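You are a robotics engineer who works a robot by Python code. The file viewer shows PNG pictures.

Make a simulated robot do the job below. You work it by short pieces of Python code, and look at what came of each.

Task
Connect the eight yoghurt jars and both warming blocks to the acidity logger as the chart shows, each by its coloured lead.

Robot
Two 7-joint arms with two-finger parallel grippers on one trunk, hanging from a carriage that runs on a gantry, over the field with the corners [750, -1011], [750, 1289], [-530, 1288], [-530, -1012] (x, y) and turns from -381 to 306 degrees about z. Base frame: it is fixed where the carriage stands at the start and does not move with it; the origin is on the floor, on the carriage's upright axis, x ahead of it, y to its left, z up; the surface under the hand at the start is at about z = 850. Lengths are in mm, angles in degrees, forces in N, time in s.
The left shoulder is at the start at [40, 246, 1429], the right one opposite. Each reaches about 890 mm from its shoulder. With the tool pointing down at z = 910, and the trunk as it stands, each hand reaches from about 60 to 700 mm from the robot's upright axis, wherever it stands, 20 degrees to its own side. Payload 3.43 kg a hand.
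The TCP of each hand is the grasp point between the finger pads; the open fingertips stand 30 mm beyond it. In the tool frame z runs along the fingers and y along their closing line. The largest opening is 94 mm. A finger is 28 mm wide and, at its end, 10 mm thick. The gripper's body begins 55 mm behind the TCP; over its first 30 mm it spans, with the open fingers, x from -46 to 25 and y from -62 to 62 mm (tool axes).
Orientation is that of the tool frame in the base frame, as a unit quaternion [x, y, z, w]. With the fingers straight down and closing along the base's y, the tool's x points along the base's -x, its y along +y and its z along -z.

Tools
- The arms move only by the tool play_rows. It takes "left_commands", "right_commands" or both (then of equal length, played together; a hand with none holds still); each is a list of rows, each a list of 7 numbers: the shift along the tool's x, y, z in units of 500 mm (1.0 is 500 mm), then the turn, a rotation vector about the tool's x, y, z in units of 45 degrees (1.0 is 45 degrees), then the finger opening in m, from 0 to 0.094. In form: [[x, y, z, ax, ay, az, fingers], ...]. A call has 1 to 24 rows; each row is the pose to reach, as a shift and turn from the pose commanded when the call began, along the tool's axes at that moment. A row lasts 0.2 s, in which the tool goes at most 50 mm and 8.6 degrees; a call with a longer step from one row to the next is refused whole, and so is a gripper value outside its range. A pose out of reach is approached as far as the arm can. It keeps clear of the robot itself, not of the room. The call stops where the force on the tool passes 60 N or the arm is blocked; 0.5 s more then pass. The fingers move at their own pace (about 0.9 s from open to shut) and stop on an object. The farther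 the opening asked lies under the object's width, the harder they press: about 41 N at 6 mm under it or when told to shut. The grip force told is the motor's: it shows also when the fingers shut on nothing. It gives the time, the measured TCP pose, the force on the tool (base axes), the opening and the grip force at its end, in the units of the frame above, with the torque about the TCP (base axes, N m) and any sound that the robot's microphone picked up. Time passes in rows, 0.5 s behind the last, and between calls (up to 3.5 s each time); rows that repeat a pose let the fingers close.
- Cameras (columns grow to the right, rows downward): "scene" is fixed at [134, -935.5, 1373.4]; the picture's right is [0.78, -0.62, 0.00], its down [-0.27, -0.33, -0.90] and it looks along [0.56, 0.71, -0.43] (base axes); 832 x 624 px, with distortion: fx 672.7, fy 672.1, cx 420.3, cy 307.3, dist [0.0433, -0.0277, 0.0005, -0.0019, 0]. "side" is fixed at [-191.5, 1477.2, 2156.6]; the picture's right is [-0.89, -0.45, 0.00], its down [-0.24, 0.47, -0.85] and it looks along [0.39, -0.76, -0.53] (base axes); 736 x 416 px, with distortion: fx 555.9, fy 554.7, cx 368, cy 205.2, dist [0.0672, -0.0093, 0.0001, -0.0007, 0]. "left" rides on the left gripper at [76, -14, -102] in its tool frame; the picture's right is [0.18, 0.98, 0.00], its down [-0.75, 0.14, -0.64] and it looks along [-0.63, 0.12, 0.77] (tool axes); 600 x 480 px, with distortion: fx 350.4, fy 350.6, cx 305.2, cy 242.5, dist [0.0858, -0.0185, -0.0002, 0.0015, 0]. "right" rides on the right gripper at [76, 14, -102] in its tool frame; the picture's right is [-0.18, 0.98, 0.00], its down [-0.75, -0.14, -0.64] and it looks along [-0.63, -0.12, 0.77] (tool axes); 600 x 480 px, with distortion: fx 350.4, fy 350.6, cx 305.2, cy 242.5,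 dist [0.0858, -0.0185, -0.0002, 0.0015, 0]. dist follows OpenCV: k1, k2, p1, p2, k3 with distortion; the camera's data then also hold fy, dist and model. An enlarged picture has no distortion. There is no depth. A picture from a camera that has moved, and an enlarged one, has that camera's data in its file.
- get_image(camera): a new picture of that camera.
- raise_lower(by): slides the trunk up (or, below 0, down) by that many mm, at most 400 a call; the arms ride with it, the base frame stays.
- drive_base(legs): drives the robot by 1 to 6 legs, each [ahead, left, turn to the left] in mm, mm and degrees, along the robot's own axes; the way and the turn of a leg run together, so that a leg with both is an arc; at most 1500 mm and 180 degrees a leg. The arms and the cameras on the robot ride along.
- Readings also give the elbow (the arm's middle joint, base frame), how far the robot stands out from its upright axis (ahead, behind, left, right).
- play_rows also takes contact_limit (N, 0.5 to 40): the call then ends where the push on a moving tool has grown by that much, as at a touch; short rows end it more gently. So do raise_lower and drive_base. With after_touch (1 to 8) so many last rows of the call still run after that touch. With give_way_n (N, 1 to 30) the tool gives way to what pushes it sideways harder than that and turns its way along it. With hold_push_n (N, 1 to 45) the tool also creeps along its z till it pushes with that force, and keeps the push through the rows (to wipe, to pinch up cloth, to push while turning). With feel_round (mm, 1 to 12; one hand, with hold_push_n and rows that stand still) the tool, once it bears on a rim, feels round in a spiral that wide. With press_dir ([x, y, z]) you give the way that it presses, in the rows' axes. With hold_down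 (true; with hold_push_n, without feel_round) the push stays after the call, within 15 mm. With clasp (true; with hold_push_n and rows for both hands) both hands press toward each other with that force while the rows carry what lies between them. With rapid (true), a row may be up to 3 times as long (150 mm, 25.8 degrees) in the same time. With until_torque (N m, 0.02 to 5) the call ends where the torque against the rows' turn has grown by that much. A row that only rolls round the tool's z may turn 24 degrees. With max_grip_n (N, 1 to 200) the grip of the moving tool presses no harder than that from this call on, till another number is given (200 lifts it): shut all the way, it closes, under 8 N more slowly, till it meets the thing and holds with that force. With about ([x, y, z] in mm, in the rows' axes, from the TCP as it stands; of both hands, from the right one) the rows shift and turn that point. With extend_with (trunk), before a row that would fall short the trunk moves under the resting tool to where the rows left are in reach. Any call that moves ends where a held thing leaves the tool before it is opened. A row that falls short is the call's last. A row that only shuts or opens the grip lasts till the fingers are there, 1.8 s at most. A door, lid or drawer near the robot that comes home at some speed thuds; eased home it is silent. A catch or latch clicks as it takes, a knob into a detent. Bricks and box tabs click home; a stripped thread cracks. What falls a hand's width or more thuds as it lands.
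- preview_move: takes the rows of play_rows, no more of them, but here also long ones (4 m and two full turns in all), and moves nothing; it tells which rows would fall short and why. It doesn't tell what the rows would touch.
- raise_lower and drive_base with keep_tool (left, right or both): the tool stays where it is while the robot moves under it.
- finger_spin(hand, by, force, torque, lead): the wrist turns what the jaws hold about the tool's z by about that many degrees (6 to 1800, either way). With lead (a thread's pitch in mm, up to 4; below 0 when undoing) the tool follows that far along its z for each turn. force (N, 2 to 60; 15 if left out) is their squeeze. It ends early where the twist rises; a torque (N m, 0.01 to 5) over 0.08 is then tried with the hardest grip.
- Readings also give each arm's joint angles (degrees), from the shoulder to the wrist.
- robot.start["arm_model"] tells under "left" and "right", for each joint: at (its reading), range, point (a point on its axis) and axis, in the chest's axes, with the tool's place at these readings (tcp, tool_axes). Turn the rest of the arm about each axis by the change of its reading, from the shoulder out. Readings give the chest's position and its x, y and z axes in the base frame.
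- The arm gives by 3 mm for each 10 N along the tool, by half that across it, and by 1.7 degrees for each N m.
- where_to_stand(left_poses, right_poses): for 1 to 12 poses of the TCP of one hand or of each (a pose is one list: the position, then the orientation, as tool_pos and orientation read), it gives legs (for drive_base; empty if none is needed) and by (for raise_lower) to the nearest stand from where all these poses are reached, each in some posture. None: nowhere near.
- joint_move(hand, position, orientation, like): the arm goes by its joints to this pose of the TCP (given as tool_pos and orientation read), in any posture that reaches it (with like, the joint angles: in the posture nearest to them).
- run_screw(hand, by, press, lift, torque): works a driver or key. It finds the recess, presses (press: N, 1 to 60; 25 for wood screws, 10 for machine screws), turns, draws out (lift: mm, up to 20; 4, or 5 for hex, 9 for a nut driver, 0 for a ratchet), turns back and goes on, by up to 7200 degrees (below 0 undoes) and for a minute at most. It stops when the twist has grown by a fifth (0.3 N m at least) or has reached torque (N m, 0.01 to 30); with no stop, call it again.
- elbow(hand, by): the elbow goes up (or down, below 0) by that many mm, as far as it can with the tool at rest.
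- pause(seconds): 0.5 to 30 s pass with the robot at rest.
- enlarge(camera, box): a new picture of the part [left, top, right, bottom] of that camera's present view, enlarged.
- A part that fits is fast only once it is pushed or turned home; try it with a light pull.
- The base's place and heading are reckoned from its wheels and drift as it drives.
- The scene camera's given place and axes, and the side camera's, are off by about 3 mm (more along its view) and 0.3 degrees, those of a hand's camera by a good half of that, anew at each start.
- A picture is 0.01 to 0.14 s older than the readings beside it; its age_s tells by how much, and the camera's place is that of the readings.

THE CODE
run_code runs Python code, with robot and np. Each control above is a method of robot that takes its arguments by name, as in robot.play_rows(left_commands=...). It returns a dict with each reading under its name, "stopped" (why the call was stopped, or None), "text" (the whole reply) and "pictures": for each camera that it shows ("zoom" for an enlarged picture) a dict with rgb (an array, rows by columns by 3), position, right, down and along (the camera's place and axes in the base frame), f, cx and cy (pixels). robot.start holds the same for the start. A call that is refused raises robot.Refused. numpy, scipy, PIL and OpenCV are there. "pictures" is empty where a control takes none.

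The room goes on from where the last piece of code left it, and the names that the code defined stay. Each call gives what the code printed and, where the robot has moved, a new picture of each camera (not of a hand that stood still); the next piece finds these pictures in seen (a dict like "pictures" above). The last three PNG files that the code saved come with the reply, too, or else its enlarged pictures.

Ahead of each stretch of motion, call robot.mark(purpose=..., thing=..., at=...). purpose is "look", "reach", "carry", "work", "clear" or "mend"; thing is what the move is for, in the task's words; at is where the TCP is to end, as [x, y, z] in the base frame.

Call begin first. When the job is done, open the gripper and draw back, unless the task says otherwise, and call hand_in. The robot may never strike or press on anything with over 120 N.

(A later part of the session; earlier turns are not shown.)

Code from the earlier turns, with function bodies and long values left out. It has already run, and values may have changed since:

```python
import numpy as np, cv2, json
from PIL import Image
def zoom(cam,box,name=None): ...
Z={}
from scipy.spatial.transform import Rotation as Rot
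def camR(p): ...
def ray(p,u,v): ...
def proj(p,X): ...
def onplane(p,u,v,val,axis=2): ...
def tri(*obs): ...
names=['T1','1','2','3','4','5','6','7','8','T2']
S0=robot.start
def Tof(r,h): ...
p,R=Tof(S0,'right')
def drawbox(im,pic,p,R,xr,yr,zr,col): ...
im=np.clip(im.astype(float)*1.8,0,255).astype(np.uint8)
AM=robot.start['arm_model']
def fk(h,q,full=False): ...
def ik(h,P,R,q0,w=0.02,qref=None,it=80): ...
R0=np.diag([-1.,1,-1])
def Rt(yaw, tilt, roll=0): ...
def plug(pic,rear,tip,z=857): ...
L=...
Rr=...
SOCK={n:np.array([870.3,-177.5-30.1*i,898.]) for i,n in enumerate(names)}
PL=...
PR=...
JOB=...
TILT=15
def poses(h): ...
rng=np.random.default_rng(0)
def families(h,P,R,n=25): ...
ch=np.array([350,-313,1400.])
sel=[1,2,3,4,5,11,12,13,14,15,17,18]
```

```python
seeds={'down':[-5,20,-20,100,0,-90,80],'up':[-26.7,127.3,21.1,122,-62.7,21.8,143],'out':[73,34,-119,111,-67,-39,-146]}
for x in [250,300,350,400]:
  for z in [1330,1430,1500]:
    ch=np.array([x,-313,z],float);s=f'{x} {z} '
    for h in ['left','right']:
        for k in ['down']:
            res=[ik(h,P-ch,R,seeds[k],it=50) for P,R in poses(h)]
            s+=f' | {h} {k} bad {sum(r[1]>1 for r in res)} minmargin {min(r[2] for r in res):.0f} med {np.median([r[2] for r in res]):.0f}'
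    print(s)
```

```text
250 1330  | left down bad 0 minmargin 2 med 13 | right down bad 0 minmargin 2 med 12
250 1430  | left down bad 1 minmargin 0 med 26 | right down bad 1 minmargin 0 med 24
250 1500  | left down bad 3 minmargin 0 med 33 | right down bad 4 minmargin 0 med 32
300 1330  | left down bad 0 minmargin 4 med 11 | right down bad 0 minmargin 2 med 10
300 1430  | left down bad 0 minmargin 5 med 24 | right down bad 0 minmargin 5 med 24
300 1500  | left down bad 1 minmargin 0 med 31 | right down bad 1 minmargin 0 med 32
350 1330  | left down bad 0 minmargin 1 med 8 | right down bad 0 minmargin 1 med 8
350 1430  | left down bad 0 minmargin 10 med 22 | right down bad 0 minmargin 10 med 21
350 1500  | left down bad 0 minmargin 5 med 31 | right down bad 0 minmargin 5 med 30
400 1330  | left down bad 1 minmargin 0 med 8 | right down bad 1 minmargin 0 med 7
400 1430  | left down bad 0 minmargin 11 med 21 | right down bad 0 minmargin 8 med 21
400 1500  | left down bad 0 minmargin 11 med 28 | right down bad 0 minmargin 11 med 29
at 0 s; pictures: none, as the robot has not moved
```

```python
ch=np.array([370,-313,1450.])
for h in ['left','right']:
    for (P,R) in poses(h):
        q,e,m=ik(h,P-ch,R,seeds['down'],it=50);pts=fk(h,q,True)[2]+ch
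        print(h,P,q,round(m),'elbow',pts[3],'j5',pts[4])
print(onplane(S0['pictures']['side'],565,228,-60,0),onplane(S0['pictures']['side'],565,228,160,1))
```

```text
left [734.9  63.4 878.3] [ -9.1  14.8  -5.   94.7  21.2 -88.2  84.8] 27 elbow [ 389.2   17.1 1120.9] j5 [ 667.    -4.8 1062.3]
left [861.3  42.2 988.6] [  8.5  -3.2  27.3  97.1 -40.  -89.8  12.5] 20 elbow [ 487.5  -71.4 1118.7] j5 [ 738.3   59.1 1152.6]
left [781.  -82.7 878.3] [  3.2  14.1 -30.2  88.3  26.7 -91.7  92.7] 23 elbow [ 455.7    0.4 1119.6] j5 [ 703.  -127.7 1060.5]
left [ 842.6 -418.3  919.3] [ 27.2  -7.8 -52.5  63.2 -20.9 -75.9  73. ] 15 elbow [ 579.1 -137.4 1163.3] j5 [ 767.1 -345.8 1115.4]
left [811.1   0.3 878.3] [  3.8  13.3 -15.7  84.1  19.9 -88.2  85.9] 27 elbow [ 461.9    2.9 1121. ] j5 [ 734.2  -56.3 1062.7]
left [843.3  76.  896.8] [  3.5  14.8  15.3  82.1 -49.  -67.1  33.9] 35 elbow [ 459.9   27.7 1126.9] j5 [ 728.5  116.1 1094.2]
left [681.1 152.3 878.3] [-17.2   9.8  16.4  98.7   5.2 -81.4  73. ] 33 elbow [ 340.3   -0.2 1123.7] j5 [ 608.5   77.  1067.2]
left [ 842.6 -388.2  919.3] [ 24.5  -4.  -49.8  68.9 -21.5 -77.2  70.8] 19 elbow [ 567.8 -114.4 1152.3] j5 [ 764.8 -316.2 1113. ]
left [635.   39.3 878.3] [-27.1  17.5  -7.2 109.6  21.7 -83.1  82.7] 32 elbow [ 289.6   31.1 1147.2] j5 [ 558.1  -21.8 1068.2]
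left [861.3 -90.6 988.6] [  3.8  -0.2   2.5 100.8 -30.  -89.5  27.5] 23 elbow [ 463.4  -66.8 1113.9] j5 [ 745.   -54.6 1154.8]
left [561.2  48.3 878.3] [-39.5  15.2  -3.3 115.9  23.9 -77.5  80.8] 26 elbow [ 225.7   20.4 1177.6] j5 [ 488.2  -19.6 1074.9]
left [ 842.6 -448.4  919.3] [ 30.1 -12.1 -54.7  56.4 -20.4 -74.   75.1] 11 elbow [ 589.3 -163.  1177.3] j5 [ 769.2 -375.8 1118.6]
left [524.3 140.3 878.3] [-39.7  -0.7  26.8 113.7  -6.3 -72.2  78.1] 22 elbow [ 215.2  -57.1 1171.2] j5 [ 455.3   66.4 1080.9]
left [861.3 108.6 988.6] [ 13.2  -1.1  37.4  91.9 -43.9 -89.7   6.6] 22 elbow [ 511.6  -54.4 1125.5] j5 [ 737.   117.4 1152.4]
left [ 542.4 -106.7  878.3] [-11.9  37.2 -62.4 114.7  47.  -90.8 114.4] 24 elbow [ 365.1  115.8 1166.4] j5 [ 472.7 -129.3 1069.1]
left [ 842.6 -237.7  919.3] [ 11.4   8.4 -31.4  87.2 -27.5 -78.5  59.1] 31 elbow [ 503.1  -33.5 1124.4] j5 [ 751.4 -172.  1107.5]
left [502.    2.3 878.3] [-45.4  28.3 -20.5 120.1  34.3 -74.2  91.4] 21 elbow [ 214.3   84.  1216. ] j5 [ 426.8  -50.6 1082.8]
left [ 842.6 -328.   919.3] [ 19.2   2.2 -43.6  78.  -23.3 -78.5  66.3] 25 elbow [ 543.   -75.2 1136.9] j5 [ 759.7 -257.9 1109.8]
left [459.2   7.3 878.3] [-52.2  31.6 -20.3 121.7  30.9 -70.  100.2] 14 elbow [ 195.3  101.3 1246.4] j5 [ 388.5  -38.7 1090.9]
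left [861.3 -24.2 988.6] [  4.9  -2.5  15.2 100.1 -34.9 -89.6  19.5] 20 elbow [ 468.9  -73.5 1114.9] j5 [ 740.8    1.8 1153.6]
right [ 830.5 -560.5  878.3] [ 11.9   8.9 -25.6  75.5  32.6 -92.3  95.1] 23 elbow [ 507.  -598.4 1126.3] j5 [ 766.1 -500.1 1060.5]
right [ 842.6 -207.6  919.3] [ 27.2  -7.8 -52.4  63.1 -20.9 -75.9  73. ] 15 elbow [ 579.1 -488.6 1163.4] j5 [ 767.1 -280.1 1115.5]
right [ 809.  -736.3  878.3] [  2.5  14.    1.9  81.3  10.  -83.6  77.6] 31 elbow [ 455.5 -642.1 1123.2] j5 [ 733.2 -668.7 1065.9]
right [ 861.3 -535.   988.4] [  3.8  -0.2   2.4 100.8 -30.  -89.5  27.6] 23 elbow [ 463.4 -559.4 1114. ] j5 [ 745.  -571.2 1154.7]
right [ 741.4 -645.3  878.3] [ -7.9  16.1 -13.   95.5  22.2 -88.8  86.7] 26 elbow [ 395.5 -646.6 1121.5] j5 [ 667.4 -586.1 1062.2]
right [ 842.6 -177.5  919.3] [ 30.1 -12.2 -54.7  56.4 -20.4 -74.   75.1] 11 elbow [ 589.3 -462.9 1177.4] j5 [ 769.2 -250.1 1118.6]
right [ 685.9 -495.3  878.3] [ -2.8  21.7 -46.2 100.5  34.  -94.4 102.4] 21 elbow [ 415.8 -663.6 1126.2] j5 [ 609.3 -465.2 1060.3]
right [ 861.3 -667.8  988.4] [  8.4  -3.2  27.2  97.1 -40.  -89.7  12.6] 20 elbow [ 487.3 -554.7 1118.7] j5 [ 738.4 -684.8 1152.5]
right [ 635.  -610.3  878.3] [-22.8  23.8 -22.6 110.   29.7 -86.4  90.3] 29 elbow [ 314.4 -684.9 1148.7] j5 [ 557.  -560.2 1066.7]
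right [ 842.6 -297.9  919.3] [ 19.2   2.2 -43.6  78.  -23.3 -78.6  66.3] 25 elbow [ 543.  -550.9 1137. ] j5 [ 759.6 -368.  1109.8]
right [ 580.8 -603.3  878.3] [-29.7  28.8 -27.5 115.1  34.5 -83.   91.5] 29 elbow [ 283.6 -709.6 1172.2] j5 [ 501.6 -556.4 1071.6]
right [ 843.3 -701.   896.7] [  3.4  14.8  15.2  82.2 -48.9 -67.1  34.1] 35 elbow [ 459.6 -653.6 1126.9] j5 [ 728.6 -741.2 1094.1]
right [ 562.5 -504.3  878.3] [ -8.2  36.2 -64.3 113.5  42.4 -90.8 111. ] 24 elbow [ 382.2 -736.5 1161. ] j5 [ 487.9 -488.9 1068. ]
right [ 842.6 -267.8  919.3] [ 21.9  -0.7 -46.9  73.7 -22.5 -78.   68.8] 22 elbow [ 555.9 -532.4 1143.8] j5 [ 762.4 -339.  1111.3]
right [ 546.1 -756.3  878.3] [-38.2   1.5  22.5 113.3  -1.4 -73.6  75.7] 25 elbow [ 223.7 -580.4 1166.1] j5 [ 474.8 -682.3 1078.3]
right [ 861.3 -601.4  988.4] [  4.9  -2.5  15.1 100.  -35.  -89.5  19.6] 21 elbow [ 468.8 -552.7 1115. ] j5 [ 740.8 -627.6 1153.5]
right [ 487.2 -645.3  878.3] [-50.3  22.8 -12.7 120.6  30.  -71.5  89.2] 16 elbow [ 187.1 -684.1 1225.3] j5 [ 415.2 -586.1 1085.5]
right [ 861.3 -734.2  988.4] [ 13.1  -1.1  37.3  91.9 -44.  -89.7   6.6] 22 elbow [ 511.3 -571.6 1125.4] j5 [ 737.  -743.2 1152.3]
right [ 455.1 -643.3  878.3] [-54.8  29.7 -16.  121.9  26.7 -68.3  99.8] 11 elbow [ 183.5 -719.8 1253.4] j5 [ 384.3 -597.3 1092.8]
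right [ 842.6 -358.1  919.3] [ 13.9   6.7 -35.8  84.7 -25.6 -78.8  61.3] 30 elbow [ 516.1 -580.9 1127.5] j5 [ 753.9 -425.3 1108. ]
[ -60.  -404.3  978.5] [ -99.4  160.  1331.8]
at 0 s; pictures: none, as the robot has not moved
```

```python
TILT=12
for chz in [1430,1300]:
  ch=np.array([370,-313,chz])
  for (P,R) in poses('right'):
    # follow continuously from the present posture
    q=np.array(seeds['up'],float);P0,Ra=fk('right',q)
    rv=Rot.from_matrix(R@Ra.T).as_rotvec()
    for t in np.linspace(0.1,1,10):
        q,e,m=ik('right',P0+(P-ch-P0)*t,Rot.from_rotvec(rv*t).as_matrix()@Ra,q,it=16)
    pts=fk('right',q,True)[2]+ch
    print(chz,P,q,round(e),round(m),'elbow',pts[3])
Z['x1']=zoom('scene',[400,295,530,392],'z1.png')
Z['x2']=zoom('left',[70,50,210,150],'z2.png')
Z['x3']=zoom('scene',[740,470,832,560],'z3.png')
```

```text
1430 [ 830.2 -561.6  878.5] [-66.  147.   58.1  92.5 -84.  -11.5 172. ] 782 0 elbow [ 689.5 -721.4 1536.4]
1430 [ 843.7 -207.6  919.5] [-66.  147.   63.4 104.5 -66.8 -23.  172. ] 617 0 elbow [ 689.1 -720.2 1539.1]
1430 [ 809.  -737.4  878.5] [-66.  134.1  49.6  96.  -70.  -21.6 172. ] 630 0 elbow [ 649.4 -785.7 1514.5]
1430 [ 862.4 -535.   988.6] [-66.  147.   32.1 103.7 -33.   -9.3 161.4] 172 0 elbow [ 688.6 -729.7 1525.1]
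1430 [ 741.3 -646.4  878.5] [-66.  147.   48.3 104.9 -80.3 -16.2 172. ] 741 0 elbow [ 689.6 -724.1 1531.8]
1430 [ 843.7 -177.5  919.5] [-66.  147.   65.2 104.2 -69.4 -22.5 172. ] 645 0 elbow [ 689.  -719.9 1539.9]
1430 [ 685.9 -496.4  878.5] [-66.  147.   52.5 115.6 -83.8 -14.6 172. ] 788 0 elbow [ 689.6 -722.9 1533.8]
1430 [ 862.4 -667.8  988.6] [-66.  144.2  17.5  99.9 -21.9  -3.  147.6] 70 0 elbow [ 678.1 -749.8 1516.8]
1430 [ 635.  -611.4  878.5] [-66.  147.   43.2 120.  -80.4 -19.4 172. ] 778 0 elbow [ 689.5 -725.7 1529.6]
1430 [ 843.7 -297.9  919.5] [-66.  147.   55.9 105.1 -56.  -23.2 172. ] 527 0 elbow [ 689.6 -722.  1535.4]
1430 [ 580.8 -604.4  878.5] [-66.  147.   40.5 126.9 -80.9 -21.7 172. ] 804 0 elbow [ 689.3 -726.6 1528.4]
1430 [ 844.4 -701.   896.9] [-66.  147.    7.9  93.7  -6.4  -5.8 148.9] 241 0 elbow [ 684.3 -740.1 1518.3]
1430 [ 562.6 -505.4  878.5] [-66.  147.   46.3 131.6 -84.  -19.4 172. ] 843 0 elbow [ 689.6 -724.7 1530.9]
1430 [ 843.7 -267.8  919.5] [-66.  147.   58.8 105.  -60.1 -23.4 172. ] 558 0 elbow [ 689.4 -721.2 1536.8]
1430 [ 546.1 -757.4  878.5] [-66.  125.7  32.5 126.4 -76.  -44.1 172. ] 735 0 elbow [ 613.8 -824.5 1491.9]
1430 [ 862.4 -601.4  988.6] [-66.  147.   23.4 102.4 -26.1  -6.3 155.3] 105 0 elbow [ 687.4 -733.3 1522.1]
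1430 [ 487.2 -646.4  878.5] [-66.  147.   32.8 135.1 -81.4 -26.  172. ] 875 0 elbow [ 688.7 -729.5 1525.4]
1430 [ 862.4 -734.2  988.6] [-66.  137.1  14.9  95.4 -20.6   1.2 138.7] 56 0 elbow [ 654.2 -783.7 1505.7]
1430 [ 455.1 -644.4  878.5] [-66.  147.   31.3 138.7 -82.7 -27.7 172. ] 902 0 elbow [ 688.5 -730.  1524.8]
1430 [ 843.7 -358.1  919.5] [-66.  147.   48.7 105.  -46.8 -21.8 172. ] 463 0 elbow [ 689.6 -724.  1532. ]
1300 [ 830.2 -561.6  878.5] [-66.  147.   61.2  97.7 -84.   -5.4 172. ] 657 0 elbow [ 689.3 -720.7 1408. ]
1300 [ 843.7 -207.6  919.5] [-66.  147.   70.2 104.9 -71.1 -12.6 172. ] 474 0 elbow [ 688.5 -719.  1412.5]
1300 [ 809.  -737.4  878.5] [-66.  127.3  51.1 101.3 -72.4 -13.7 172. ] 443 0 elbow [ 623.1 -814.  1373.5]
1300 [ 862.4 -535.   988.6] [-64.5 144.5  45.  111.7 -51.7  -2.4 160.9] 0 2 elbow [ 679.8 -738.1 1404.6]
1300 [ 741.3 -646.4  878.5] [-66.  138.9  50.4 114.7 -79.2 -12.  172. ] 577 0 elbow [ 665.8 -763.7 1392.2]
1300 [ 843.7 -177.5  919.5] [-66.  147.   71.7 104.3 -72.9 -12.4 172. ] 507 0 elbow [ 688.3 -718.8 1413.3]
1300 [ 685.9 -496.4  878.5] [-66.  147.   56.9 124.3 -83.5  -8.  172. ] 675 0 elbow [ 689.5 -721.7 1405.9]
1300 [ 862.4 -667.8  988.6] [-54.7 131.   29.4 109.5 -45.3   1.5 142.8] 0 11 elbow [ 616.4 -804.9 1413. ]
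1300 [ 635.  -611.4  878.5] [-66.  147.   43.4 131.2 -77.  -14.3 172. ] 648 0 elbow [ 689.5 -725.7 1399.6]
1300 [ 843.7 -297.9  919.5] [-66.  147.   64.1 107.  -64.4 -12.5 172. ] 369 0 elbow [ 689.1 -720.1 1409.4]
1300 [ 580.8 -604.4  878.5] [-66.  147.   39.5 139.6 -75.2 -19.7 172. ] 674 0 elbow [ 689.3 -727.  1398. ]
1300 [ 844.4 -701.   896.9] [-65.  131.1  22.7 104.5 -32.3  -3.7 138.1] 0 1 elbow [ 632.3 -806.5 1372. ]
1300 [ 562.6 -505.4  878.5] [-66.  147.   50.3 143.6 -81.7 -15.8 172. ] 742 0 elbow [ 689.6 -723.5 1402.7]
1300 [ 843.7 -267.8  919.5] [-66.  147.   66.4 106.3 -66.8 -12.6 172. ] 404 0 elbow [ 688.9 -719.7 1410.6]
1300 [ 546.1 -757.4  878.5] [  7.8  97.3 -56.2 135.8 -55.3 -36.3 172. ] 221 0 elbow [ 425.  -898.5 1319.3]
1300 [ 862.4 -601.4  988.6] [-59.5 137.3  37.  111.8 -47.9  -0.9 152.3] 0 7 elbow [ 648.3 -774.9 1411.6]
1300 [ 487.2 -646.4  878.5] [-66.  147.   31.3 144.  -75.3 -23.2 172. ] 747 0 elbow [ 688.5 -730.  1394.8]
1300 [ 862.4 -734.2  988.6] [-50.5 125.6  22.8 105.  -43.8   4.9 133.1] 0 16 elbow [ 588.  -827.6 1409.5]
1300 [ 455.1 -644.4  878.5] [-66.  147.   31.1 144.  -76.5 -23.4 172. ] 776 0 elbow [ 688.5 -730.1 1394.8]
1300 [ 843.7 -358.1  919.5] [-66.  147.   58.5 108.3 -58.7 -11.9 172. ] 294 0 elbow [ 689.5 -721.3 1406.6]
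at 0 s; pictures: z1.png, z2.png, z3.png
```

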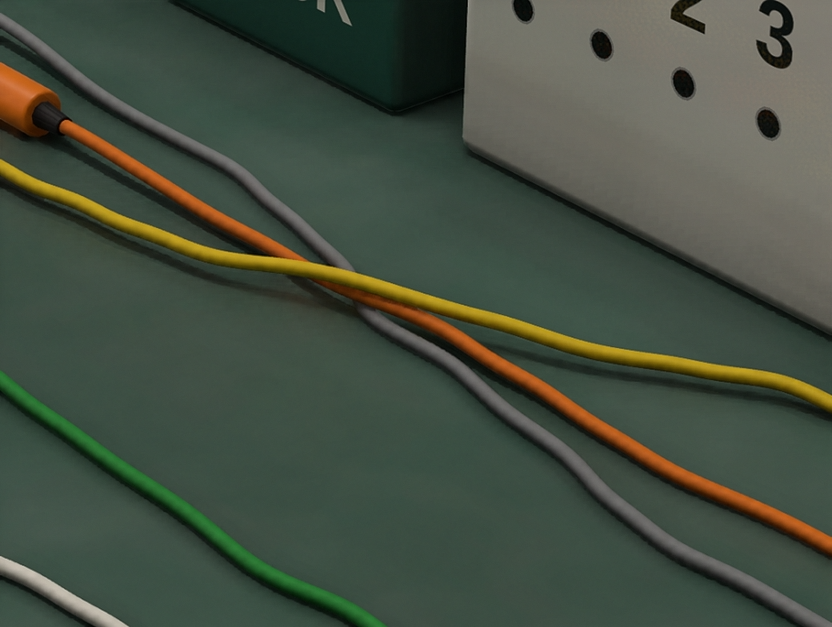

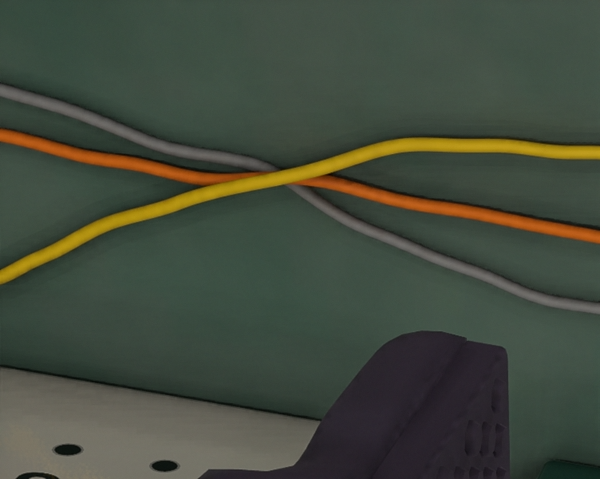

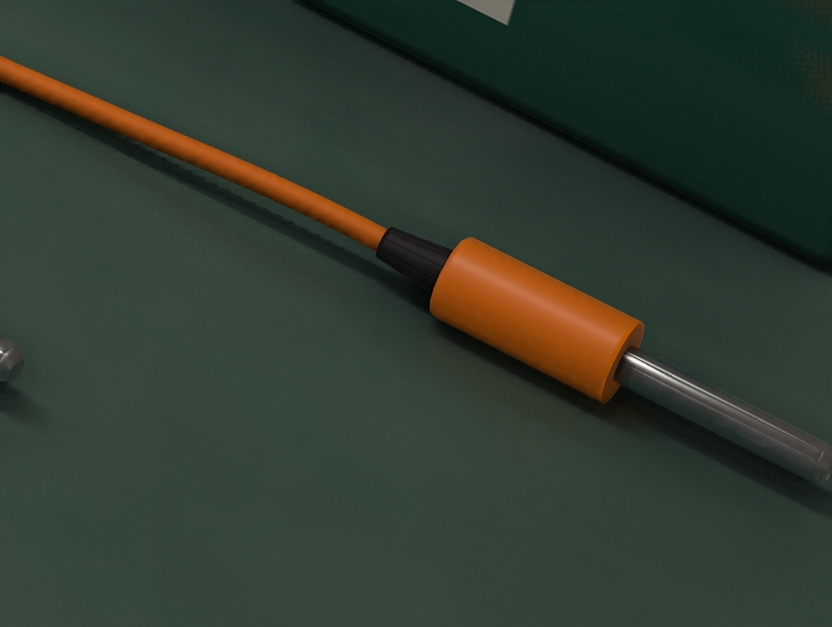

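```python
def zoom_at(cam,X,half,name=None,base=None):
    p=base if base is not None else (robot.get_image(camera=cam)['pictures'][cam])
    u,v=proj(p,X);H,W=p['rgb'].shape[:2]
    hw=half;hh=half*H/W
    l=int(np.clip(round(u-hw),0,W-2*hw));t=int(np.clip(round(v-hh),0,H-2*hh))
    return zoom(cam,[l,t,int(l+2*hw),int(t+2*hh)],name)
def find_hole(p,X,search=5.0):
    # dark ellipse nearest to the projection of X
    uv=proj(p,X);d=np.linalg.norm(np.array(X)-p['position']);s=p['f']/d
    r=int((search+6)*s);g=cv2.GaussianBlur(p['rgb'].astype(np.float32).mean(2),(0,0),0.8)
    u0,v0=int(uv[0]),int(uv[1]);l,t=max(u0-r,0),max(v0-r,0)
    w=g[t:v0+r,l:u0+r]
    if w.size<50: return None
    th=(np.percentile(w,1)+np.percentile(w,60))/2
    n,lab,st,cen=cv2.connectedComponentsWithStats((w<th).astype(np.uint8))
    ang=np.linspace(0,2*np.pi,24,endpoint=False)
    A=cv2.contourArea(proj(p,np.array(X)+3.8*np.c_[0*ang,np.cos(ang),np.sin(ang)]).astype(np.float32))
    best=None
    for i in range(1,n):
        c=cen[i]+[l,t];dd=np.linalg.norm(c-uv)/s
        if st[i,0]==0 or st[i,1]==0 or st[i,0]+st[i,2]==w.shape[1] or st[i,1]+st[i,3]==w.shape[0]: continue
        if 0.5*A<st[i,4]<1.7*A and dd<search and (best is None or dd<best[0]): best=(dd,c,3.8*np.sqrt(st[i,4]/A))
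    return None if best is None else (best[1],best[2])
SC=S0['pictures']['scene']
OBS=[]  # (camera, picture data, socket, uv)
def slim(p): return {k:v for k,v in p.items() if k!='rgb'}
for grp in [['A','B','C','D','LB'],['T1','1','2','3','4'],['5','6','7','8','T2'],['E','F','G'],['RB']]:
    p=zoom_at('scene',np.mean([SOCK[k] for k in grp],0),70,base=SC)
    for k in grp:
        f=find_hole(p,SOCK[k])
        if f is not None: OBS.append(('scene',slim(p),k,f[0]));print(k,f[0],round(f[1],2),onplane(p,*f[0],SOCK[k][0],0))
        else: print(k,None)
for grp in [['A','B','C','D','LB'],['2','3','4','5','6']]:
    p=zoom_at('left',np.mean([SOCK[k] for k in grp],0),90,base=S0['pictures']['left'])
    for k in grp:
        f=find_hole(p,SOCK[k])
        if f is not None: OBS.append(('left0',slim(p),k,f[0]));print(k,f[0],round(f[1],2),onplane(p,*f[0],SOCK[k][0],0))
        else: print(k,None)
# barrel size
p=Z['s6']
for q in [(250,195),(212,252),(373,276),(334,342),(352,306),(495,402),(488,381),(474,414)]: print(onplane(p,*q,857.5))
o,d1=ray(p,312,236);o,d2=ray(p,273,297);print('dia',np.linalg.norm(np.cross(d1,d2))*np.linalg.norm(np.array([635,-626,857])-o))
```

```text
A [267.9 192.2] 3.94 [889.  108.3 967.9]
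B [389.6 241.3] 3.97 [889.   41.9 967.8]
C [520.5 294.2] 3.97 [889.  -24.4 967.7]
D [661.6 351.3] 3.96 [889.  -90.8 967.6]
LB [287.3 488.4] 3.94 [871.   75.5 876.2]
T1 [265.8 243.3] 3.91 [ 870.3 -177.6  898.5]
1 [338.8 277.8] 3.9 [ 870.3 -207.7  898.5]
2 [415.  313.6] 3.9 [ 870.3 -238.   898.5]
3 [493.7 350.9] 3.9 [ 870.3 -268.1  898.4]
4 [575.6 389.5] 3.91 [ 870.3 -298.2  898.3]
5 [234.1 227.3] 3.9 [ 870.3 -328.4  898.3]
6 [323.1 269.4] 3.88 [ 870.3 -358.5  898.3]
7 [416.2 313.1] 3.9 [ 870.3 -388.7  898.3]
8 [513.4 358.7] 3.89 [ 870.3 -418.8  898.3]
T2 [614.6 406.4] 3.86 [ 870.3 -449.   898.2]
E [130.  199.9] 3.9 [ 889.  -535.1  967. ]
F [417.7 315.7] 3.89 [ 889.  -601.5  967. ]
G [739.3 445.5] 3.88 [ 889.  -667.8  967. ]
RB [575.9 315.6] 3.85 [ 871.  -700.8  875.2]
A [491.6 297. ] 3.95 [889.  109.2 966.2]
B [341.8 274. ] 3.93 [889.   42.5 966. ]
C [187.6 250.5] 3.83 [889.  -24.1 965.8]
D [ 28.2 226.1] 3.95 [889.  -90.8 965.6]
LB [418.8 141.6] 3.82 [871.   76.2 873.7]
2 [353.4 263.6] 3.83 [ 870.3 -237.7  896.3]
3 [279.6 251.4] 3.85 [ 870.3 -267.9  896.2]
4 [204.7 238.9] 3.86 [ 870.3 -298.2  896. ]
5 [128.7 226.5] 3.85 [ 870.3 -328.4  896. ]
6 [ 51.7 213.5] 3.86 [ 870.3 -358.8  895.8]
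[ 643.2 -612.2  857.5]
[ 626.  -617.2  857.5]
[ 643.6 -638.8  857.5]
[ 624.9 -644.4  857.5]
[ 634.6 -641.   857.5]
[ 635.  -670.3  857.5]
[ 638.2 -666.6  857.5]
[ 629.8 -669.7  857.5]
dia 12.882600886642676
at 0 s; pictures: 031_zoom.png, 032_zoom.png, 033_zoom.png
```

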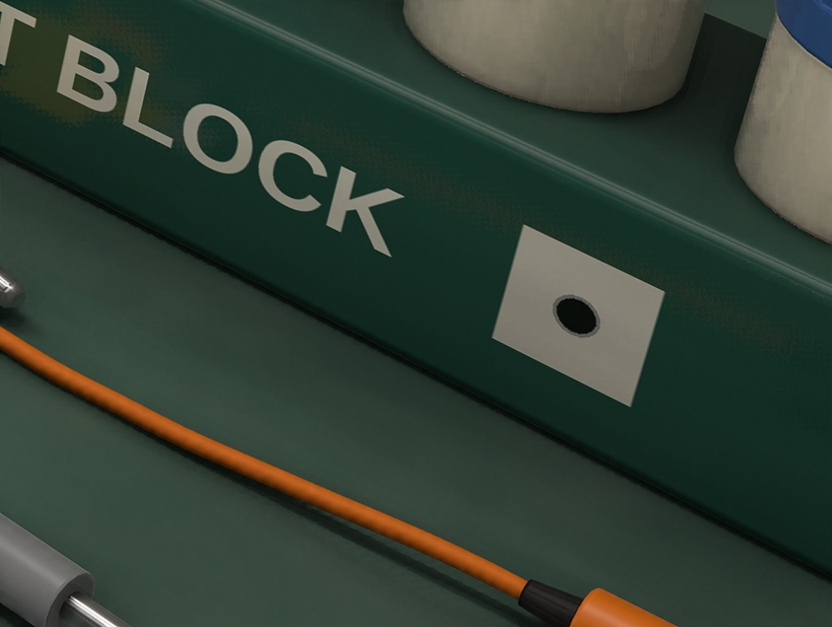

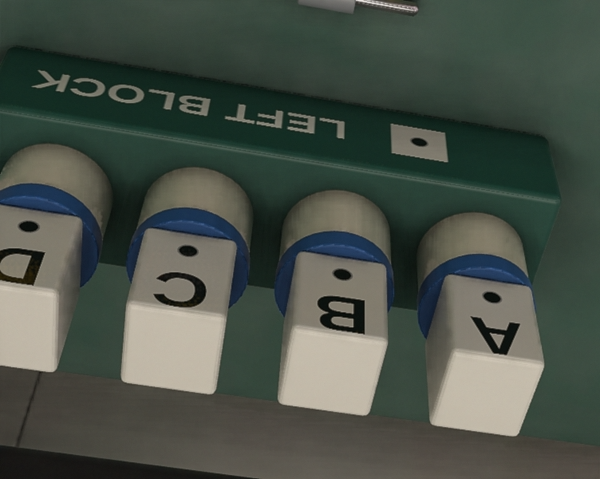

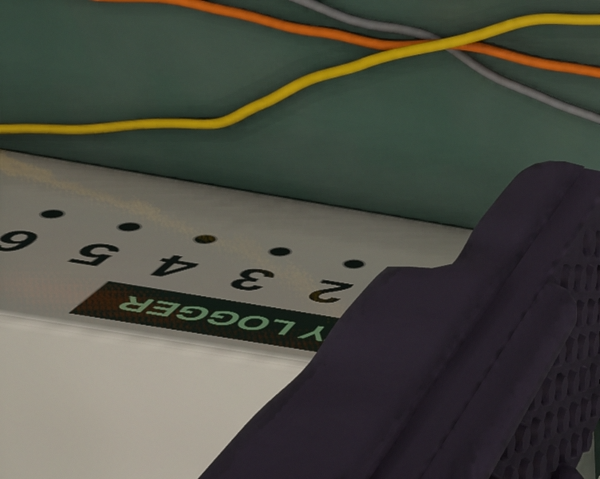

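```python
from scipy.interpolate import PchipInterpolator
ST={'r':S0}; LOG=[]
GR={'left':0.094,'right':0.094}
def upd(r,show=True):
    ST['r']=r;LOG.append({k:v for k,v in r.items() if k!='pictures'})
    if show:
        s=f"t={r['time_s']} stopped={r['stopped']}"
        for h in ['left','right']:
            p,R=Tof(r,h);e=Rot.from_matrix(R@R0.T).as_euler('ZXY',degrees=True)
            s+=f"\n {h}: {p} yaw {e[0]:.1f} roll {e[1]:.1f} tilt {-e[2]:.1f} F {r[h+'_force']} w {r[h+'_width']} g {r[h+'_grasp_force']} q {r[h+'_joint angles']}"
        known=set(S0.keys())
        ex={k:v for k,v in r.items() if k not in known}
        print(s,ex if ex else '')
    return r
def cur(h): return Tof(ST['r'],h)
def dense(h,wps,start=None):
    # smooth path through waypoints (P,R[,opening])
    p,R=cur(h) if start is None else start
    Ps=[p]+[np.array(w[0],float) for w in wps];Rs=[R]+[w[1] for w in wps]
    g=[GR[h]]
    for w in wps: g.append(w[2] if len(w)>2 and w[2] is not None else g[-1])
    rv=[Rot.from_matrix(r@R.T).as_rotvec() for r in Rs]
    s=[0]
    for i in range(1,len(Ps)):
        s.append(s[-1]+max(np.linalg.norm(Ps[i]-Ps[i-1])/45,np.degrees(Rot.from_matrix(Rs[i]@Rs[i-1].T).magnitude())/7.5,1e-3))
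    f=PchipInterpolator(s,np.c_[np.array(Ps),np.array(rv),g])
    t=np.linspace(0,s[-1],400);Y=f(t)
    d=np.maximum(np.linalg.norm(np.diff(Y[:,:3],axis=0),axis=1)/45,np.degrees(np.linalg.norm(np.diff(Y[:,3:6],axis=0),axis=1))/7.8)+1e-9
    c=np.r_[0,np.cumsum(d)]
    return dict(p=p,R=R,Y=Y,c=c,L=c[-1])
def prof(n):
    v=np.ones(n)
    if n>=3: v[0]=0.55;v[-1]=0.4
    if n>=6: v[1]=0.9;v[-2]=0.75
    return np.cumsum(v)/v.sum(),v.sum()
def mkrows(paths,speed=1.0,nmin=1):
    L=max(d['L'] for d in paths.values())/speed;n=nmin
    while prof(n)[1]<L: n+=1
    u=prof(n)[0];out={}
    for h,d in paths.items():
        Y=np.array([np.interp(u*d['L'],d['c'],d['Y'][:,k]) for k in range(7)]).T
        out[h]=[(y[:3],Rot.from_rotvec(y[3:6]).as_matrix()@d['R'],float(np.clip(y[6],0,0.094))) for y in Y]
    return out
def torows(seq,p,R):
    return [[*map(float,R.T@(P-p)/500),*map(float,np.degrees(Rot.from_matrix(R.T@Q).as_rotvec())/45),g] for P,Q,g in seq]
def play(seqs,show=True,preview=False,**kw):
    n=len(next(iter(seqs.values())));i=0
    while i<n:
        m=min(24,n-i) if (n-i<=24 or n-i>=36) else (n-i+1)//2
        args={h+'_commands':torows(s[i:i+m],*cur(h)) for h,s in seqs.items()}
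        if preview:
            args={h+'_commands':torows(s[::-1][::max(1,int(np.ceil(n/24)))][::-1],*cur(h)) for h,s in seqs.items()}
            print(robot.preview_move(**args)['text']);return
        r=robot.play_rows(**args,**kw)
        for h,s in seqs.items(): GR[h]=s[i+m-1][2]
        i+=m;upd(r,show and (i>=n or r['stopped'] is not None))
        if r['stopped']: break
    return r
def move(left=None,right=None,speed=1.0,nmin=1,hold=0,**kw):
    paths={h:dense(h,w) for h,w in (('left',left),('right',right)) if w}
    seqs=mkrows(paths,speed,nmin)
    for s in seqs.values(): s+= [s[-1]]*hold
    return play(seqs,**kw)
def quat(R): return [float(x) for x in Rot.from_matrix(R).as_quat()]
def mark(purpose,thing,at): robot.mark(purpose=purpose,thing=thing,at=[float(x) for x in at])
STAND=np.array([365,-313,0.])
PLh=np.array([805,-5,1060.]);PRh=np.array([820,-555,1060.])
q,e,m=ik('right',PRh-STAND-[0,0,1428],Rt(-105,12),seeds['down']);print(q,e,m)
q2,e,m=ik('left',PLh-STAND-[0,0,1428],Rt(91,12),seeds['down']);print(q2,e,m)
move(left=[(PLh-STAND,Rt(91,12),0.05)],preview=True)
```

```text
[  13.8   12.9  -17.8  107.6   10.4 -115.   110. ] 72.19102065529547 0.0
[   7.3   15.    -7.5  112.6    7.7 -115.    89.8] 39.95656243736032 0.0
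left hand would fall short: row 2, 3, 4, 5, 6, 7, 8, 9, 10, 11, 12, 13, 14 (row 2: joint 4, 5 at its end (1 is at the shoulder); short by 5.0 mm and 1.0 degrees; another posture of the arm reaches the last pose; with extend_with the robot looks for a place from which the rows are in reach)
at 0 s; pictures: scene, side
```

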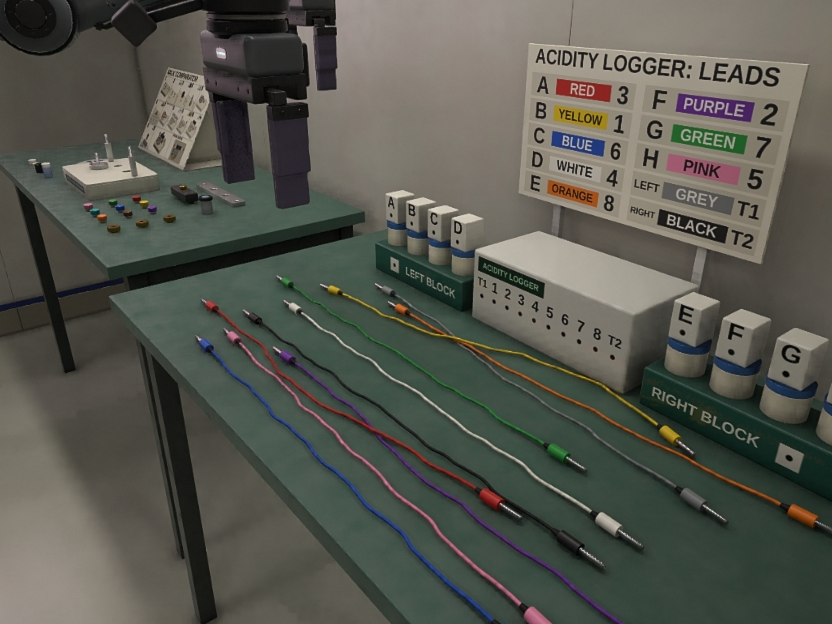

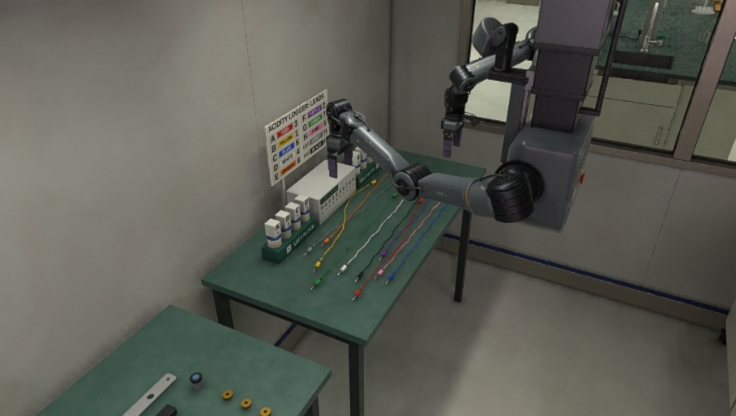

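```python
def poses2(h):
    o=[]
    for c in JOB:
        x,y,a=(PL if h=='left' else PR)[c];R=Rt(a,TILT)
        for dz in [0,120]: o.append((np.array([x,y,859.+dz])-R[:,2]*24,R))
        k=JOB[c][0 if h=='left' else 1];s=SOCK[k];R=Rt(0,TILT)
        o.append((s-[20,0,-2]-R[:,2]*24,R));o.append((s-[70,0,-45]-R[:,2]*24,R))
    return o
for x in [370,400,430]:
  for z in [1470,1500,1530]:
    ch=np.array([x,-313,z],float);s=f'{x} {z} '
    for h in ['left','right']:
        res=[ik(h,P-ch,R,seeds['down'],it=40) for P,R in poses2(h)]
        w=np.argsort([r[2] for r in res])[:3]
        s+=f' | {h} bad {sum(r[1]>1 for r in res)} '+str([(int(i),round(res[i][2])) for i in w])+f' minJ4 {min(r[0][3] for r in res):.0f}'
    print(s)
```

```text
370 1470  | left bad 0 [(37, 3), (33, 4), (5, 8)] minJ4 50 | right bad 0 [(37, 3), (33, 4), (13, 6)] minJ4 50
370 1500  | left bad 0 [(37, 6), (22, 6), (33, 10)] minJ4 41 | right bad 0 [(37, 3), (10, 6), (33, 9)] minJ4 41
370 1530  | left bad 0 [(22, 2), (37, 6), (6, 9)] minJ4 28 | right bad 0 [(10, 2), (37, 5), (2, 9)] minJ4 28
400 1470  | left bad 1 [(37, 0), (33, 3), (29, 6)] minJ4 58 | right bad 1 [(37, 0), (33, 3), (36, 5)] minJ4 58
400 1500  | left bad 1 [(37, 0), (25, 2), (33, 8)] minJ4 50 | right bad 1 [(37, 0), (33, 4), (29, 8)] minJ4 50
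400 1530  | left bad 0 [(37, 1), (25, 6), (22, 7)] minJ4 41 | right bad 1 [(37, 0), (33, 5), (10, 7)] minJ4 41
430 1470  | left bad 0 [(37, 2), (33, 2), (25, 5)] minJ4 64 | right bad 1 [(33, 0), (37, 2), (36, 4)] minJ4 64
430 1500  | left bad 1 [(25, 0), (33, 2), (37, 7)] minJ4 58 | right bad 2 [(29, 0), (33, 0), (37, 7)] minJ4 58
430 1530  | left bad 0 [(33, 4), (37, 6), (25, 7)] minJ4 49 | right bad 1 [(33, 0), (37, 1), (29, 7)] minJ4 49
at 0 s; pictures: none, as the robot has not moved
```

```python
STAND=np.array([370,-313,0.])
PLh=np.array([800,-20,1025.]);PRh=np.array([815,-540,1025.])
qr,e,m=ik('right',PRh-STAND-[0,0,1498],Rt(-105,12),seeds['down']);print(qr,e,m)
ql,e,m=ik('left',PLh-STAND-[0,0,1498],Rt(91,12),seeds['down']);print(ql,e,m)
mark('reach','yellow lead',PRh)
upd(robot.raise_lower(by=70))
upd(robot.joint_move(hand='right',position=list(map(float,PRh-STAND)),orientation=quat(Rt(-105,12)),like=list(map(float,qr))))
mark('reach','grey lead',PLh)
upd(robot.joint_move(hand='left',position=list(map(float,PLh-STAND)),orientation=quat(Rt(91,12)),like=list(map(float,ql))))
print(ST['r']['text'])
```

```text
[   9.9   14.5  -26.8   96.7   25.6 -108.8  104.1] 5.399839137669372e-13 6.246724313884258
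[   2.    15.9  -14.7  102.6   17.6 -104.4   88. ] 2.623055482036578e-13 10.602881670240976
t=1.4 stopped=None
 left: [ 666.8    7.8 1340.4] yaw -0.0 roll 0.0 tilt 0.1 F [0.0, -0.5, -1.4] w 94.0 g 0.1 q [68.2, -19.3, -8.2, 44.8, 1.4, -114.2, 19.7]
 right: [ 398.7 -372.  1305.9] yaw -0.0 roll 0.0 tilt 0.1 F [0.5, -0.9, 0.3] w 93.9 g 0.0 q [-26.7, 127.4, 20.9, 122.0, -62.5, 21.9, 143.0] 
t=6.1 stopped=None
 left: [ 667.7    9.2 1339.8] yaw 0.1 roll -0.0 tilt 0.1 F [-0.6, -1.1, 0.5] w 94.0 g 0.1 q [68.3, -19.3, -8.2, 44.8, 1.4, -114.3, 19.8]
 right: [ 445.1 -227.5 1025.4] yaw -104.9 roll -0.1 tilt 12.1 F [-0.6, -0.7, -0.1] w 93.9 g 0.1 q [9.6, 14.0, -26.0, 96.6, 23.6, -108.4, 105.2] 
t=9.1 stopped=None
 left: [ 429.6  293.  1023.8] yaw 91.1 roll -0.0 tilt 11.8 F [-1.1, 0.7, 0.4] w 94.0 g 0.0 q [2.2, 16.2, -15.2, 102.4, 19.8, -104.4, 86.5]
 right: [ 445.1 -227.5 1025.3] yaw -104.9 roll -0.1 tilt 12.1 F [0.2, -0.8, 0.0] w 93.9 g 0.1 q [9.6, 14.1, -26.0, 96.7, 23.6, -108.4, 105.2] 
time_s: 9.1
left_tool_pos: [429.6, 293.0, 1023.8]
left_orientation: [0.71, -0.697, -0.073, -0.072]
left_force: [-1.1, 0.7, 0.4]
left_wrist_torque: [-0.04, 0.0, -0.03]
left_width: 94.0
left_grasp_force: 0.0
left_joint angles: [2.2, 16.2, -15.2, 102.4, 19.8, -104.4, 86.5]
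left_elbow: [79.0, 336.2, 1172.7]
right_tool_pos: [445.1, -227.5, 1025.3]
right_orientation: [0.788, 0.606, -0.084, 0.064]
right_force: [0.2, -0.8, 0.0]
right_wrist_torque: [-0.04, 0.02, -0.01]
right_width: 93.9
right_grasp_force: 0.1
right_joint angles: [9.6, 14.1, -26.0, 96.7, 23.6, -108.4, 105.2]
right_elbow: [121.5, -315.4, 1177.8]
trunk travel left (down, up): [-652.0, 129.0]
robot x, y, heading: [0.4, 0.1, 0.1]
stands out: [513.0, 94.0, 402.0, 388.0]
chest position: [0.1, 0.9, 1497.9]
chest axes: [[1.0, 0.0, 0.0], [0.0, 1.0, 0.0], [0.0, 0.0, 1.0]]
at 9 s; pictures: scene, right, left, side
```

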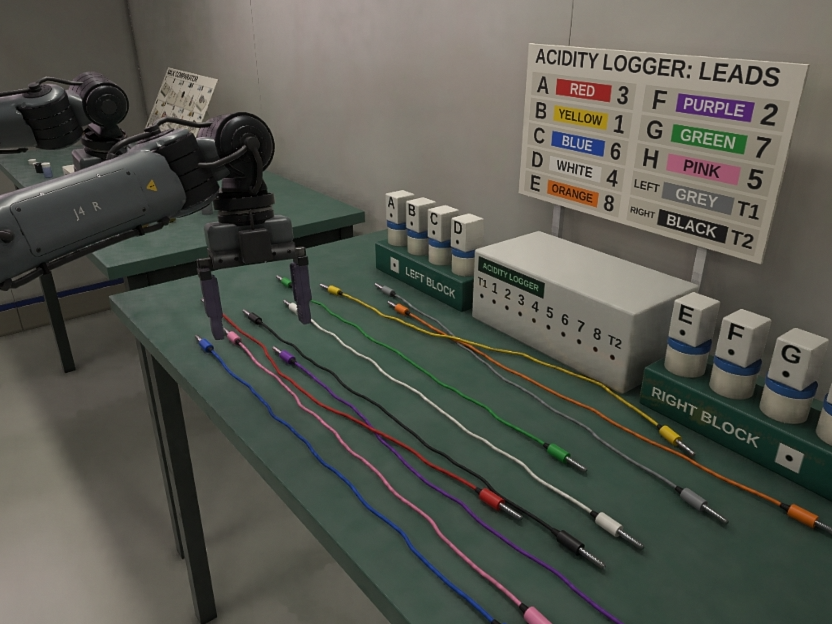

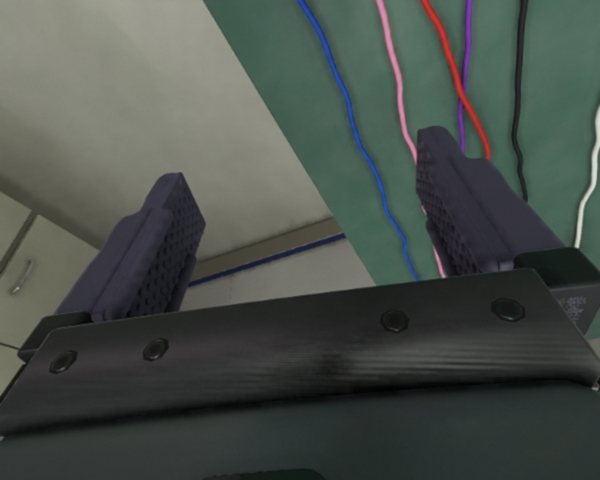

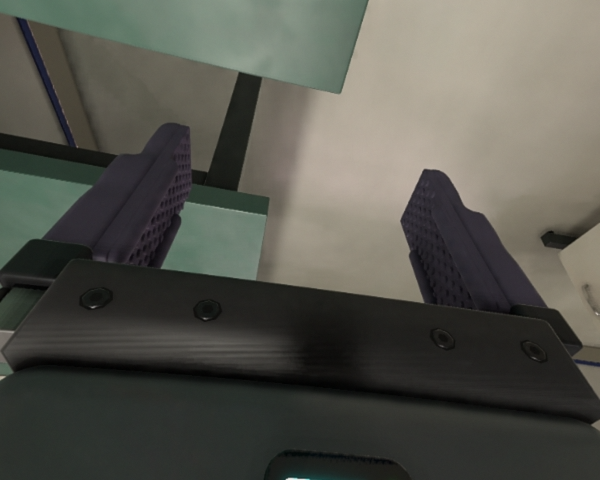

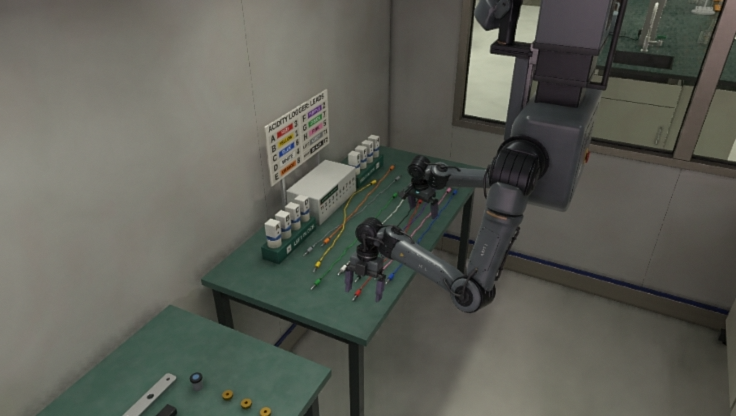

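```python
mark('reach','grey and yellow leads',PLh)
r=upd(robot.drive_base(legs=[[365,-313,0]]))
print(r['robot x, y, heading'],r['chest position'],r['chest axes'])
```

```text
t=12.2 stopped=None
 left: [ 792.9  -24.2 1025.6] yaw 90.6 roll 0.1 tilt 11.8 F [-0.8, -0.2, 0.1] w 94.0 g 0.0 q [2.2, 16.1, -15.2, 102.4, 19.8, -104.4, 86.5]
 right: [ 803.3 -545.2 1024.3] yaw -105.4 roll -0.1 tilt 12.1 F [0.7, -0.1, -0.5] w 93.9 g 0.1 q [9.6, 14.1, -26.1, 96.7, 23.6, -108.5, 105.3] 
[359.5, -314.2, -0.2] [361.0, -314.0, 1497.2] [[1.0, -0.0076, 0.0001], [0.0076, 1.0, -0.0001], [-0.0001, 0.0001, 1.0]]
at 12 s; pictures: scene, right, left, side
```

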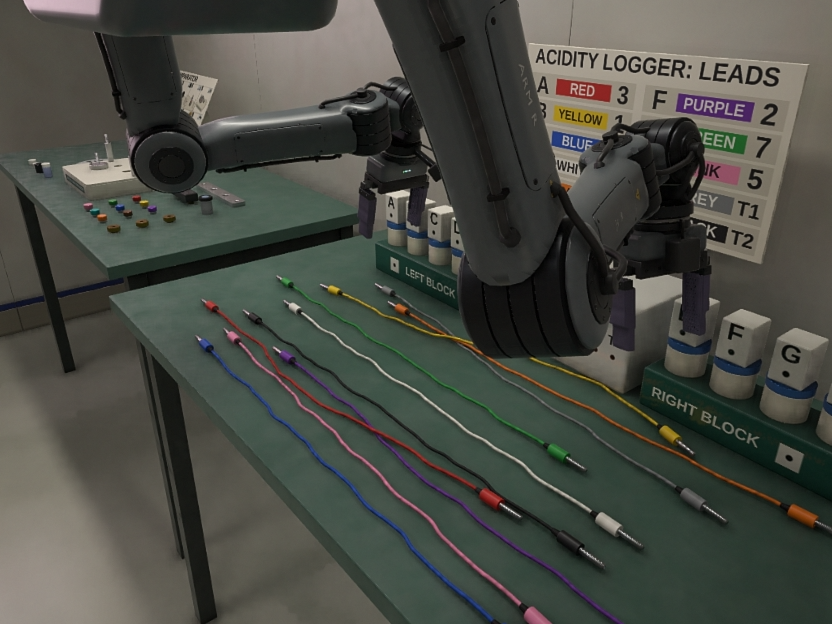

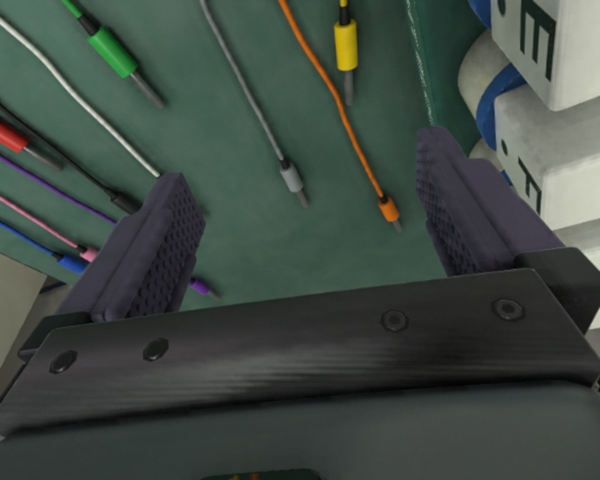

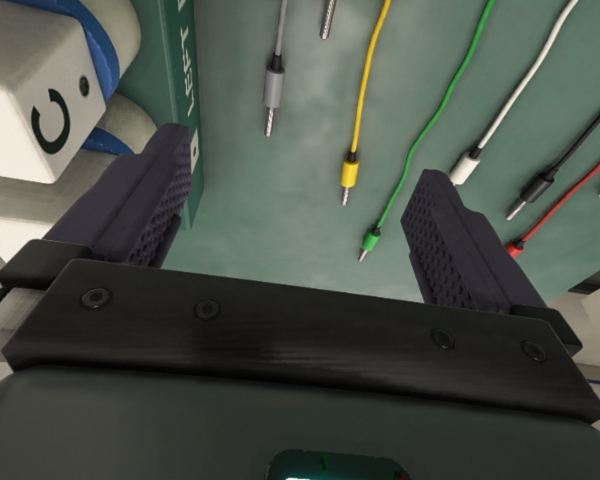

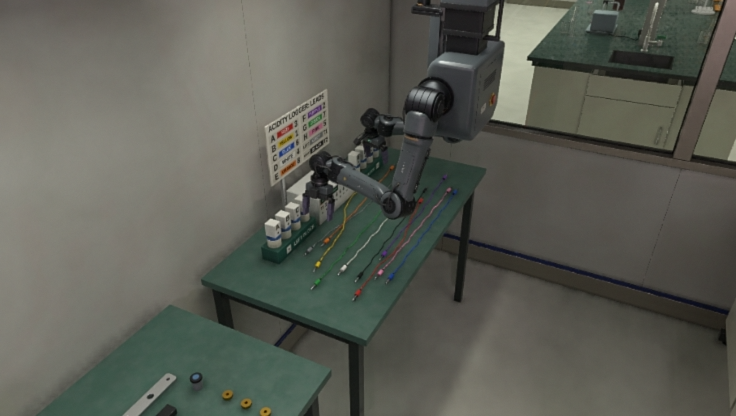

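```python
from scipy.ndimage import map_coordinates, gaussian_filter
from scipy.optimize import minimize
RB_,LBAR,RP,LPIN=7.5,26.,3.15,30.
def dirv(yaw,pitch=0):
    a,b=np.radians([yaw,pitch]);return np.array([np.cos(a)*np.cos(b),np.sin(a)*np.cos(b),np.sin(b)])
def plug_curves(p,F,d,rb=None,lb=None,rp=None,lp=None):
    # F: centre of the barrel's front face, d: pin direction. returns 3D polylines of visible contours
    rb=rb or RB_;lb=lb or LBAR;rp=rp or RP;lp=lp or LPIN
    o=np.array(p['position']);w=o-F;al=w@d;wp=w-al*d;D=np.linalg.norm(wp);e1=wp/D;e2=np.cross(d,e1)
    C=[]
    def sides(r,s0,s1,n):
        ph=np.arccos(r/D)
        for sg in (1,-1): C.append(F+np.outer(np.linspace(s0,s1,n),d)+r*(np.cos(ph)*e1+sg*np.sin(ph)*e2))
    def arc(r,s,a0,a1,n):
        a=np.radians(np.linspace(a0,a1,n));C.append(F+s*d+r*(np.outer(np.cos(a),e1)+np.outer(np.sin(a),e2)))
    sides(rb,-lb+1,-1,16)
    hid=max(0,-al/D*(rb-0))+1
    sides(rp,min(hid,20),lp-3,16)
    arc(rb,0,-75,75,14);arc(rb,-lb,-75,75,14)
    if al<-lb: arc(rb,-lb,95,130,4);arc(rb,-lb,-130,-95,4)
    if al>0: arc(rb,0,95,130,4);arc(rb,0,-130,-95,4)
    if al<lp: arc(rp*0.75,lp-0.3,-60,60,6)
    else: arc(rp*0.75,lp-0.3,120,240,6)
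    return C
def grads(p,sig):
    im=np.sqrt(p['rgb'].astype(np.float32))*16
    return [np.stack([gaussian_filter(im[...,c],sig,order=o) for c in range(3)]) for o in ((0,1),(1,0))]
def cscore(p,G,C):
    P=[];N=[]
    for c in C:
        uv=proj(p,c);t=np.gradient(uv,axis=0);t/=np.linalg.norm(t,axis=1)[:,None]+1e-9
        P.append(uv);N.append(np.c_[-t[:,1],t[:,0]])
    P=np.vstack(P);N=np.vstack(N);xy=[P[:,1],P[:,0]]
    g=sum((map_coordinates(G[0][c],xy,order=1)*N[:,0]+map_coordinates(G[1][c],xy,order=1)*N[:,1])**2 for c in range(3))
    return np.mean(g**0.3)
def draw(p,Cs,col=(255,0,255),im=None,gain=1.25):
    im=np.clip(p['rgb']*gain,0,255).astype(np.uint8) if im is None else im
    for c in Cs:
        for u,v in np.atleast_2d(proj(p,c)): cv2.circle(im,(int(round(u)),int(round(v))),1,col,-1)
    return im
def fit_table(p,x,y,yaw,z=None,rng=8,dims={}):
    z=ZP if z is None else z
    s=p['f']/np.linalg.norm(np.array([x,y,z])-p['position'])
    f=lambda v,G:-cscore(p,G,plug_curves(p,np.array([v[0],v[1],z]),dirv(v[2]),**dims))
    G=grads(p,max(1.2,0.9*s));g=np.arange(-rng,rng+.1,2.)
    c=sorted([(f([x+a,y+b,yaw+c],G),x+a,y+b,yaw+c) for a in g for b in g for c in (-6,0,6)])[:4]
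    G2=grads(p,max(1.0,0.3*s));out=[]
    for k in c:
        v=np.array(k[1:])
        for GG,st in ((G,1.),(G2,0.4)):
            r=minimize(f,v,args=(GG,),method='Nelder-Mead',options=dict(initial_simplex=np.vstack([v,v+np.diag([st,st,2*st])]),xatol=0.03,fatol=1e-4));v=r.x
        out.append((r.fun,v))
    return min(out,key=lambda t:t[0])[1]
ZP=857.5
def sheet(ims,name,w=None):
    H=max(i.shape[0] for i in ims)
    Image.fromarray(np.hstack([np.pad(i,((0,H-i.shape[0]),(0,0),(0,0))) for i in ims])).save(name)
# barrel dimensions from the close scene-camera view
p=Z['x3'];v=fit_table(p,809,-762,-90);print(v)
G=grads(p,1.5)
f=lambda v:-cscore(p,G,plug_curves(p,np.array([v[0],v[1],ZP]),dirv(v[2]),rb=v[3],lb=v[4],rp=v[5]))
v0=np.r_[v,7.5,26,3.15];r=minimize(f,v0,method='Nelder-Mead',options=dict(initial_simplex=np.vstack([v0,v0+np.eye(6)*0.4])));print(np.round(r.x,2).tolist())
v=r.x;Image.fromarray(draw(p,plug_curves(p,np.array([v[0],v[1],ZP]),dirv(v[2]),rb=v[3],lb=v[4],rp=v[5]))).save('z1.png')
ims=[]
for h,(x,y,a) in (('left',(811,28,91)),('right',(822,-588,-105))):
    p=zoom_at(h,[x,y,ZP],75,base=seen[h]);v=fit_table(p,x,y,a,rng=12);print(h,v)
    ims.append(draw(p,plug_curves(p,np.array([v[0],v[1],ZP]),dirv(v[2]))))
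sheet(ims,'z2.png')
```

```text
[ 809.1 -761.7  -85.3]
[809.65, -761.18, -87.0, 6.88, 25.62, 3.17]
left [817.   30.1  88.3]
right [ 827.2 -581.1 -107.1]
at 12 s; pictures: z1.png, z2.png
```

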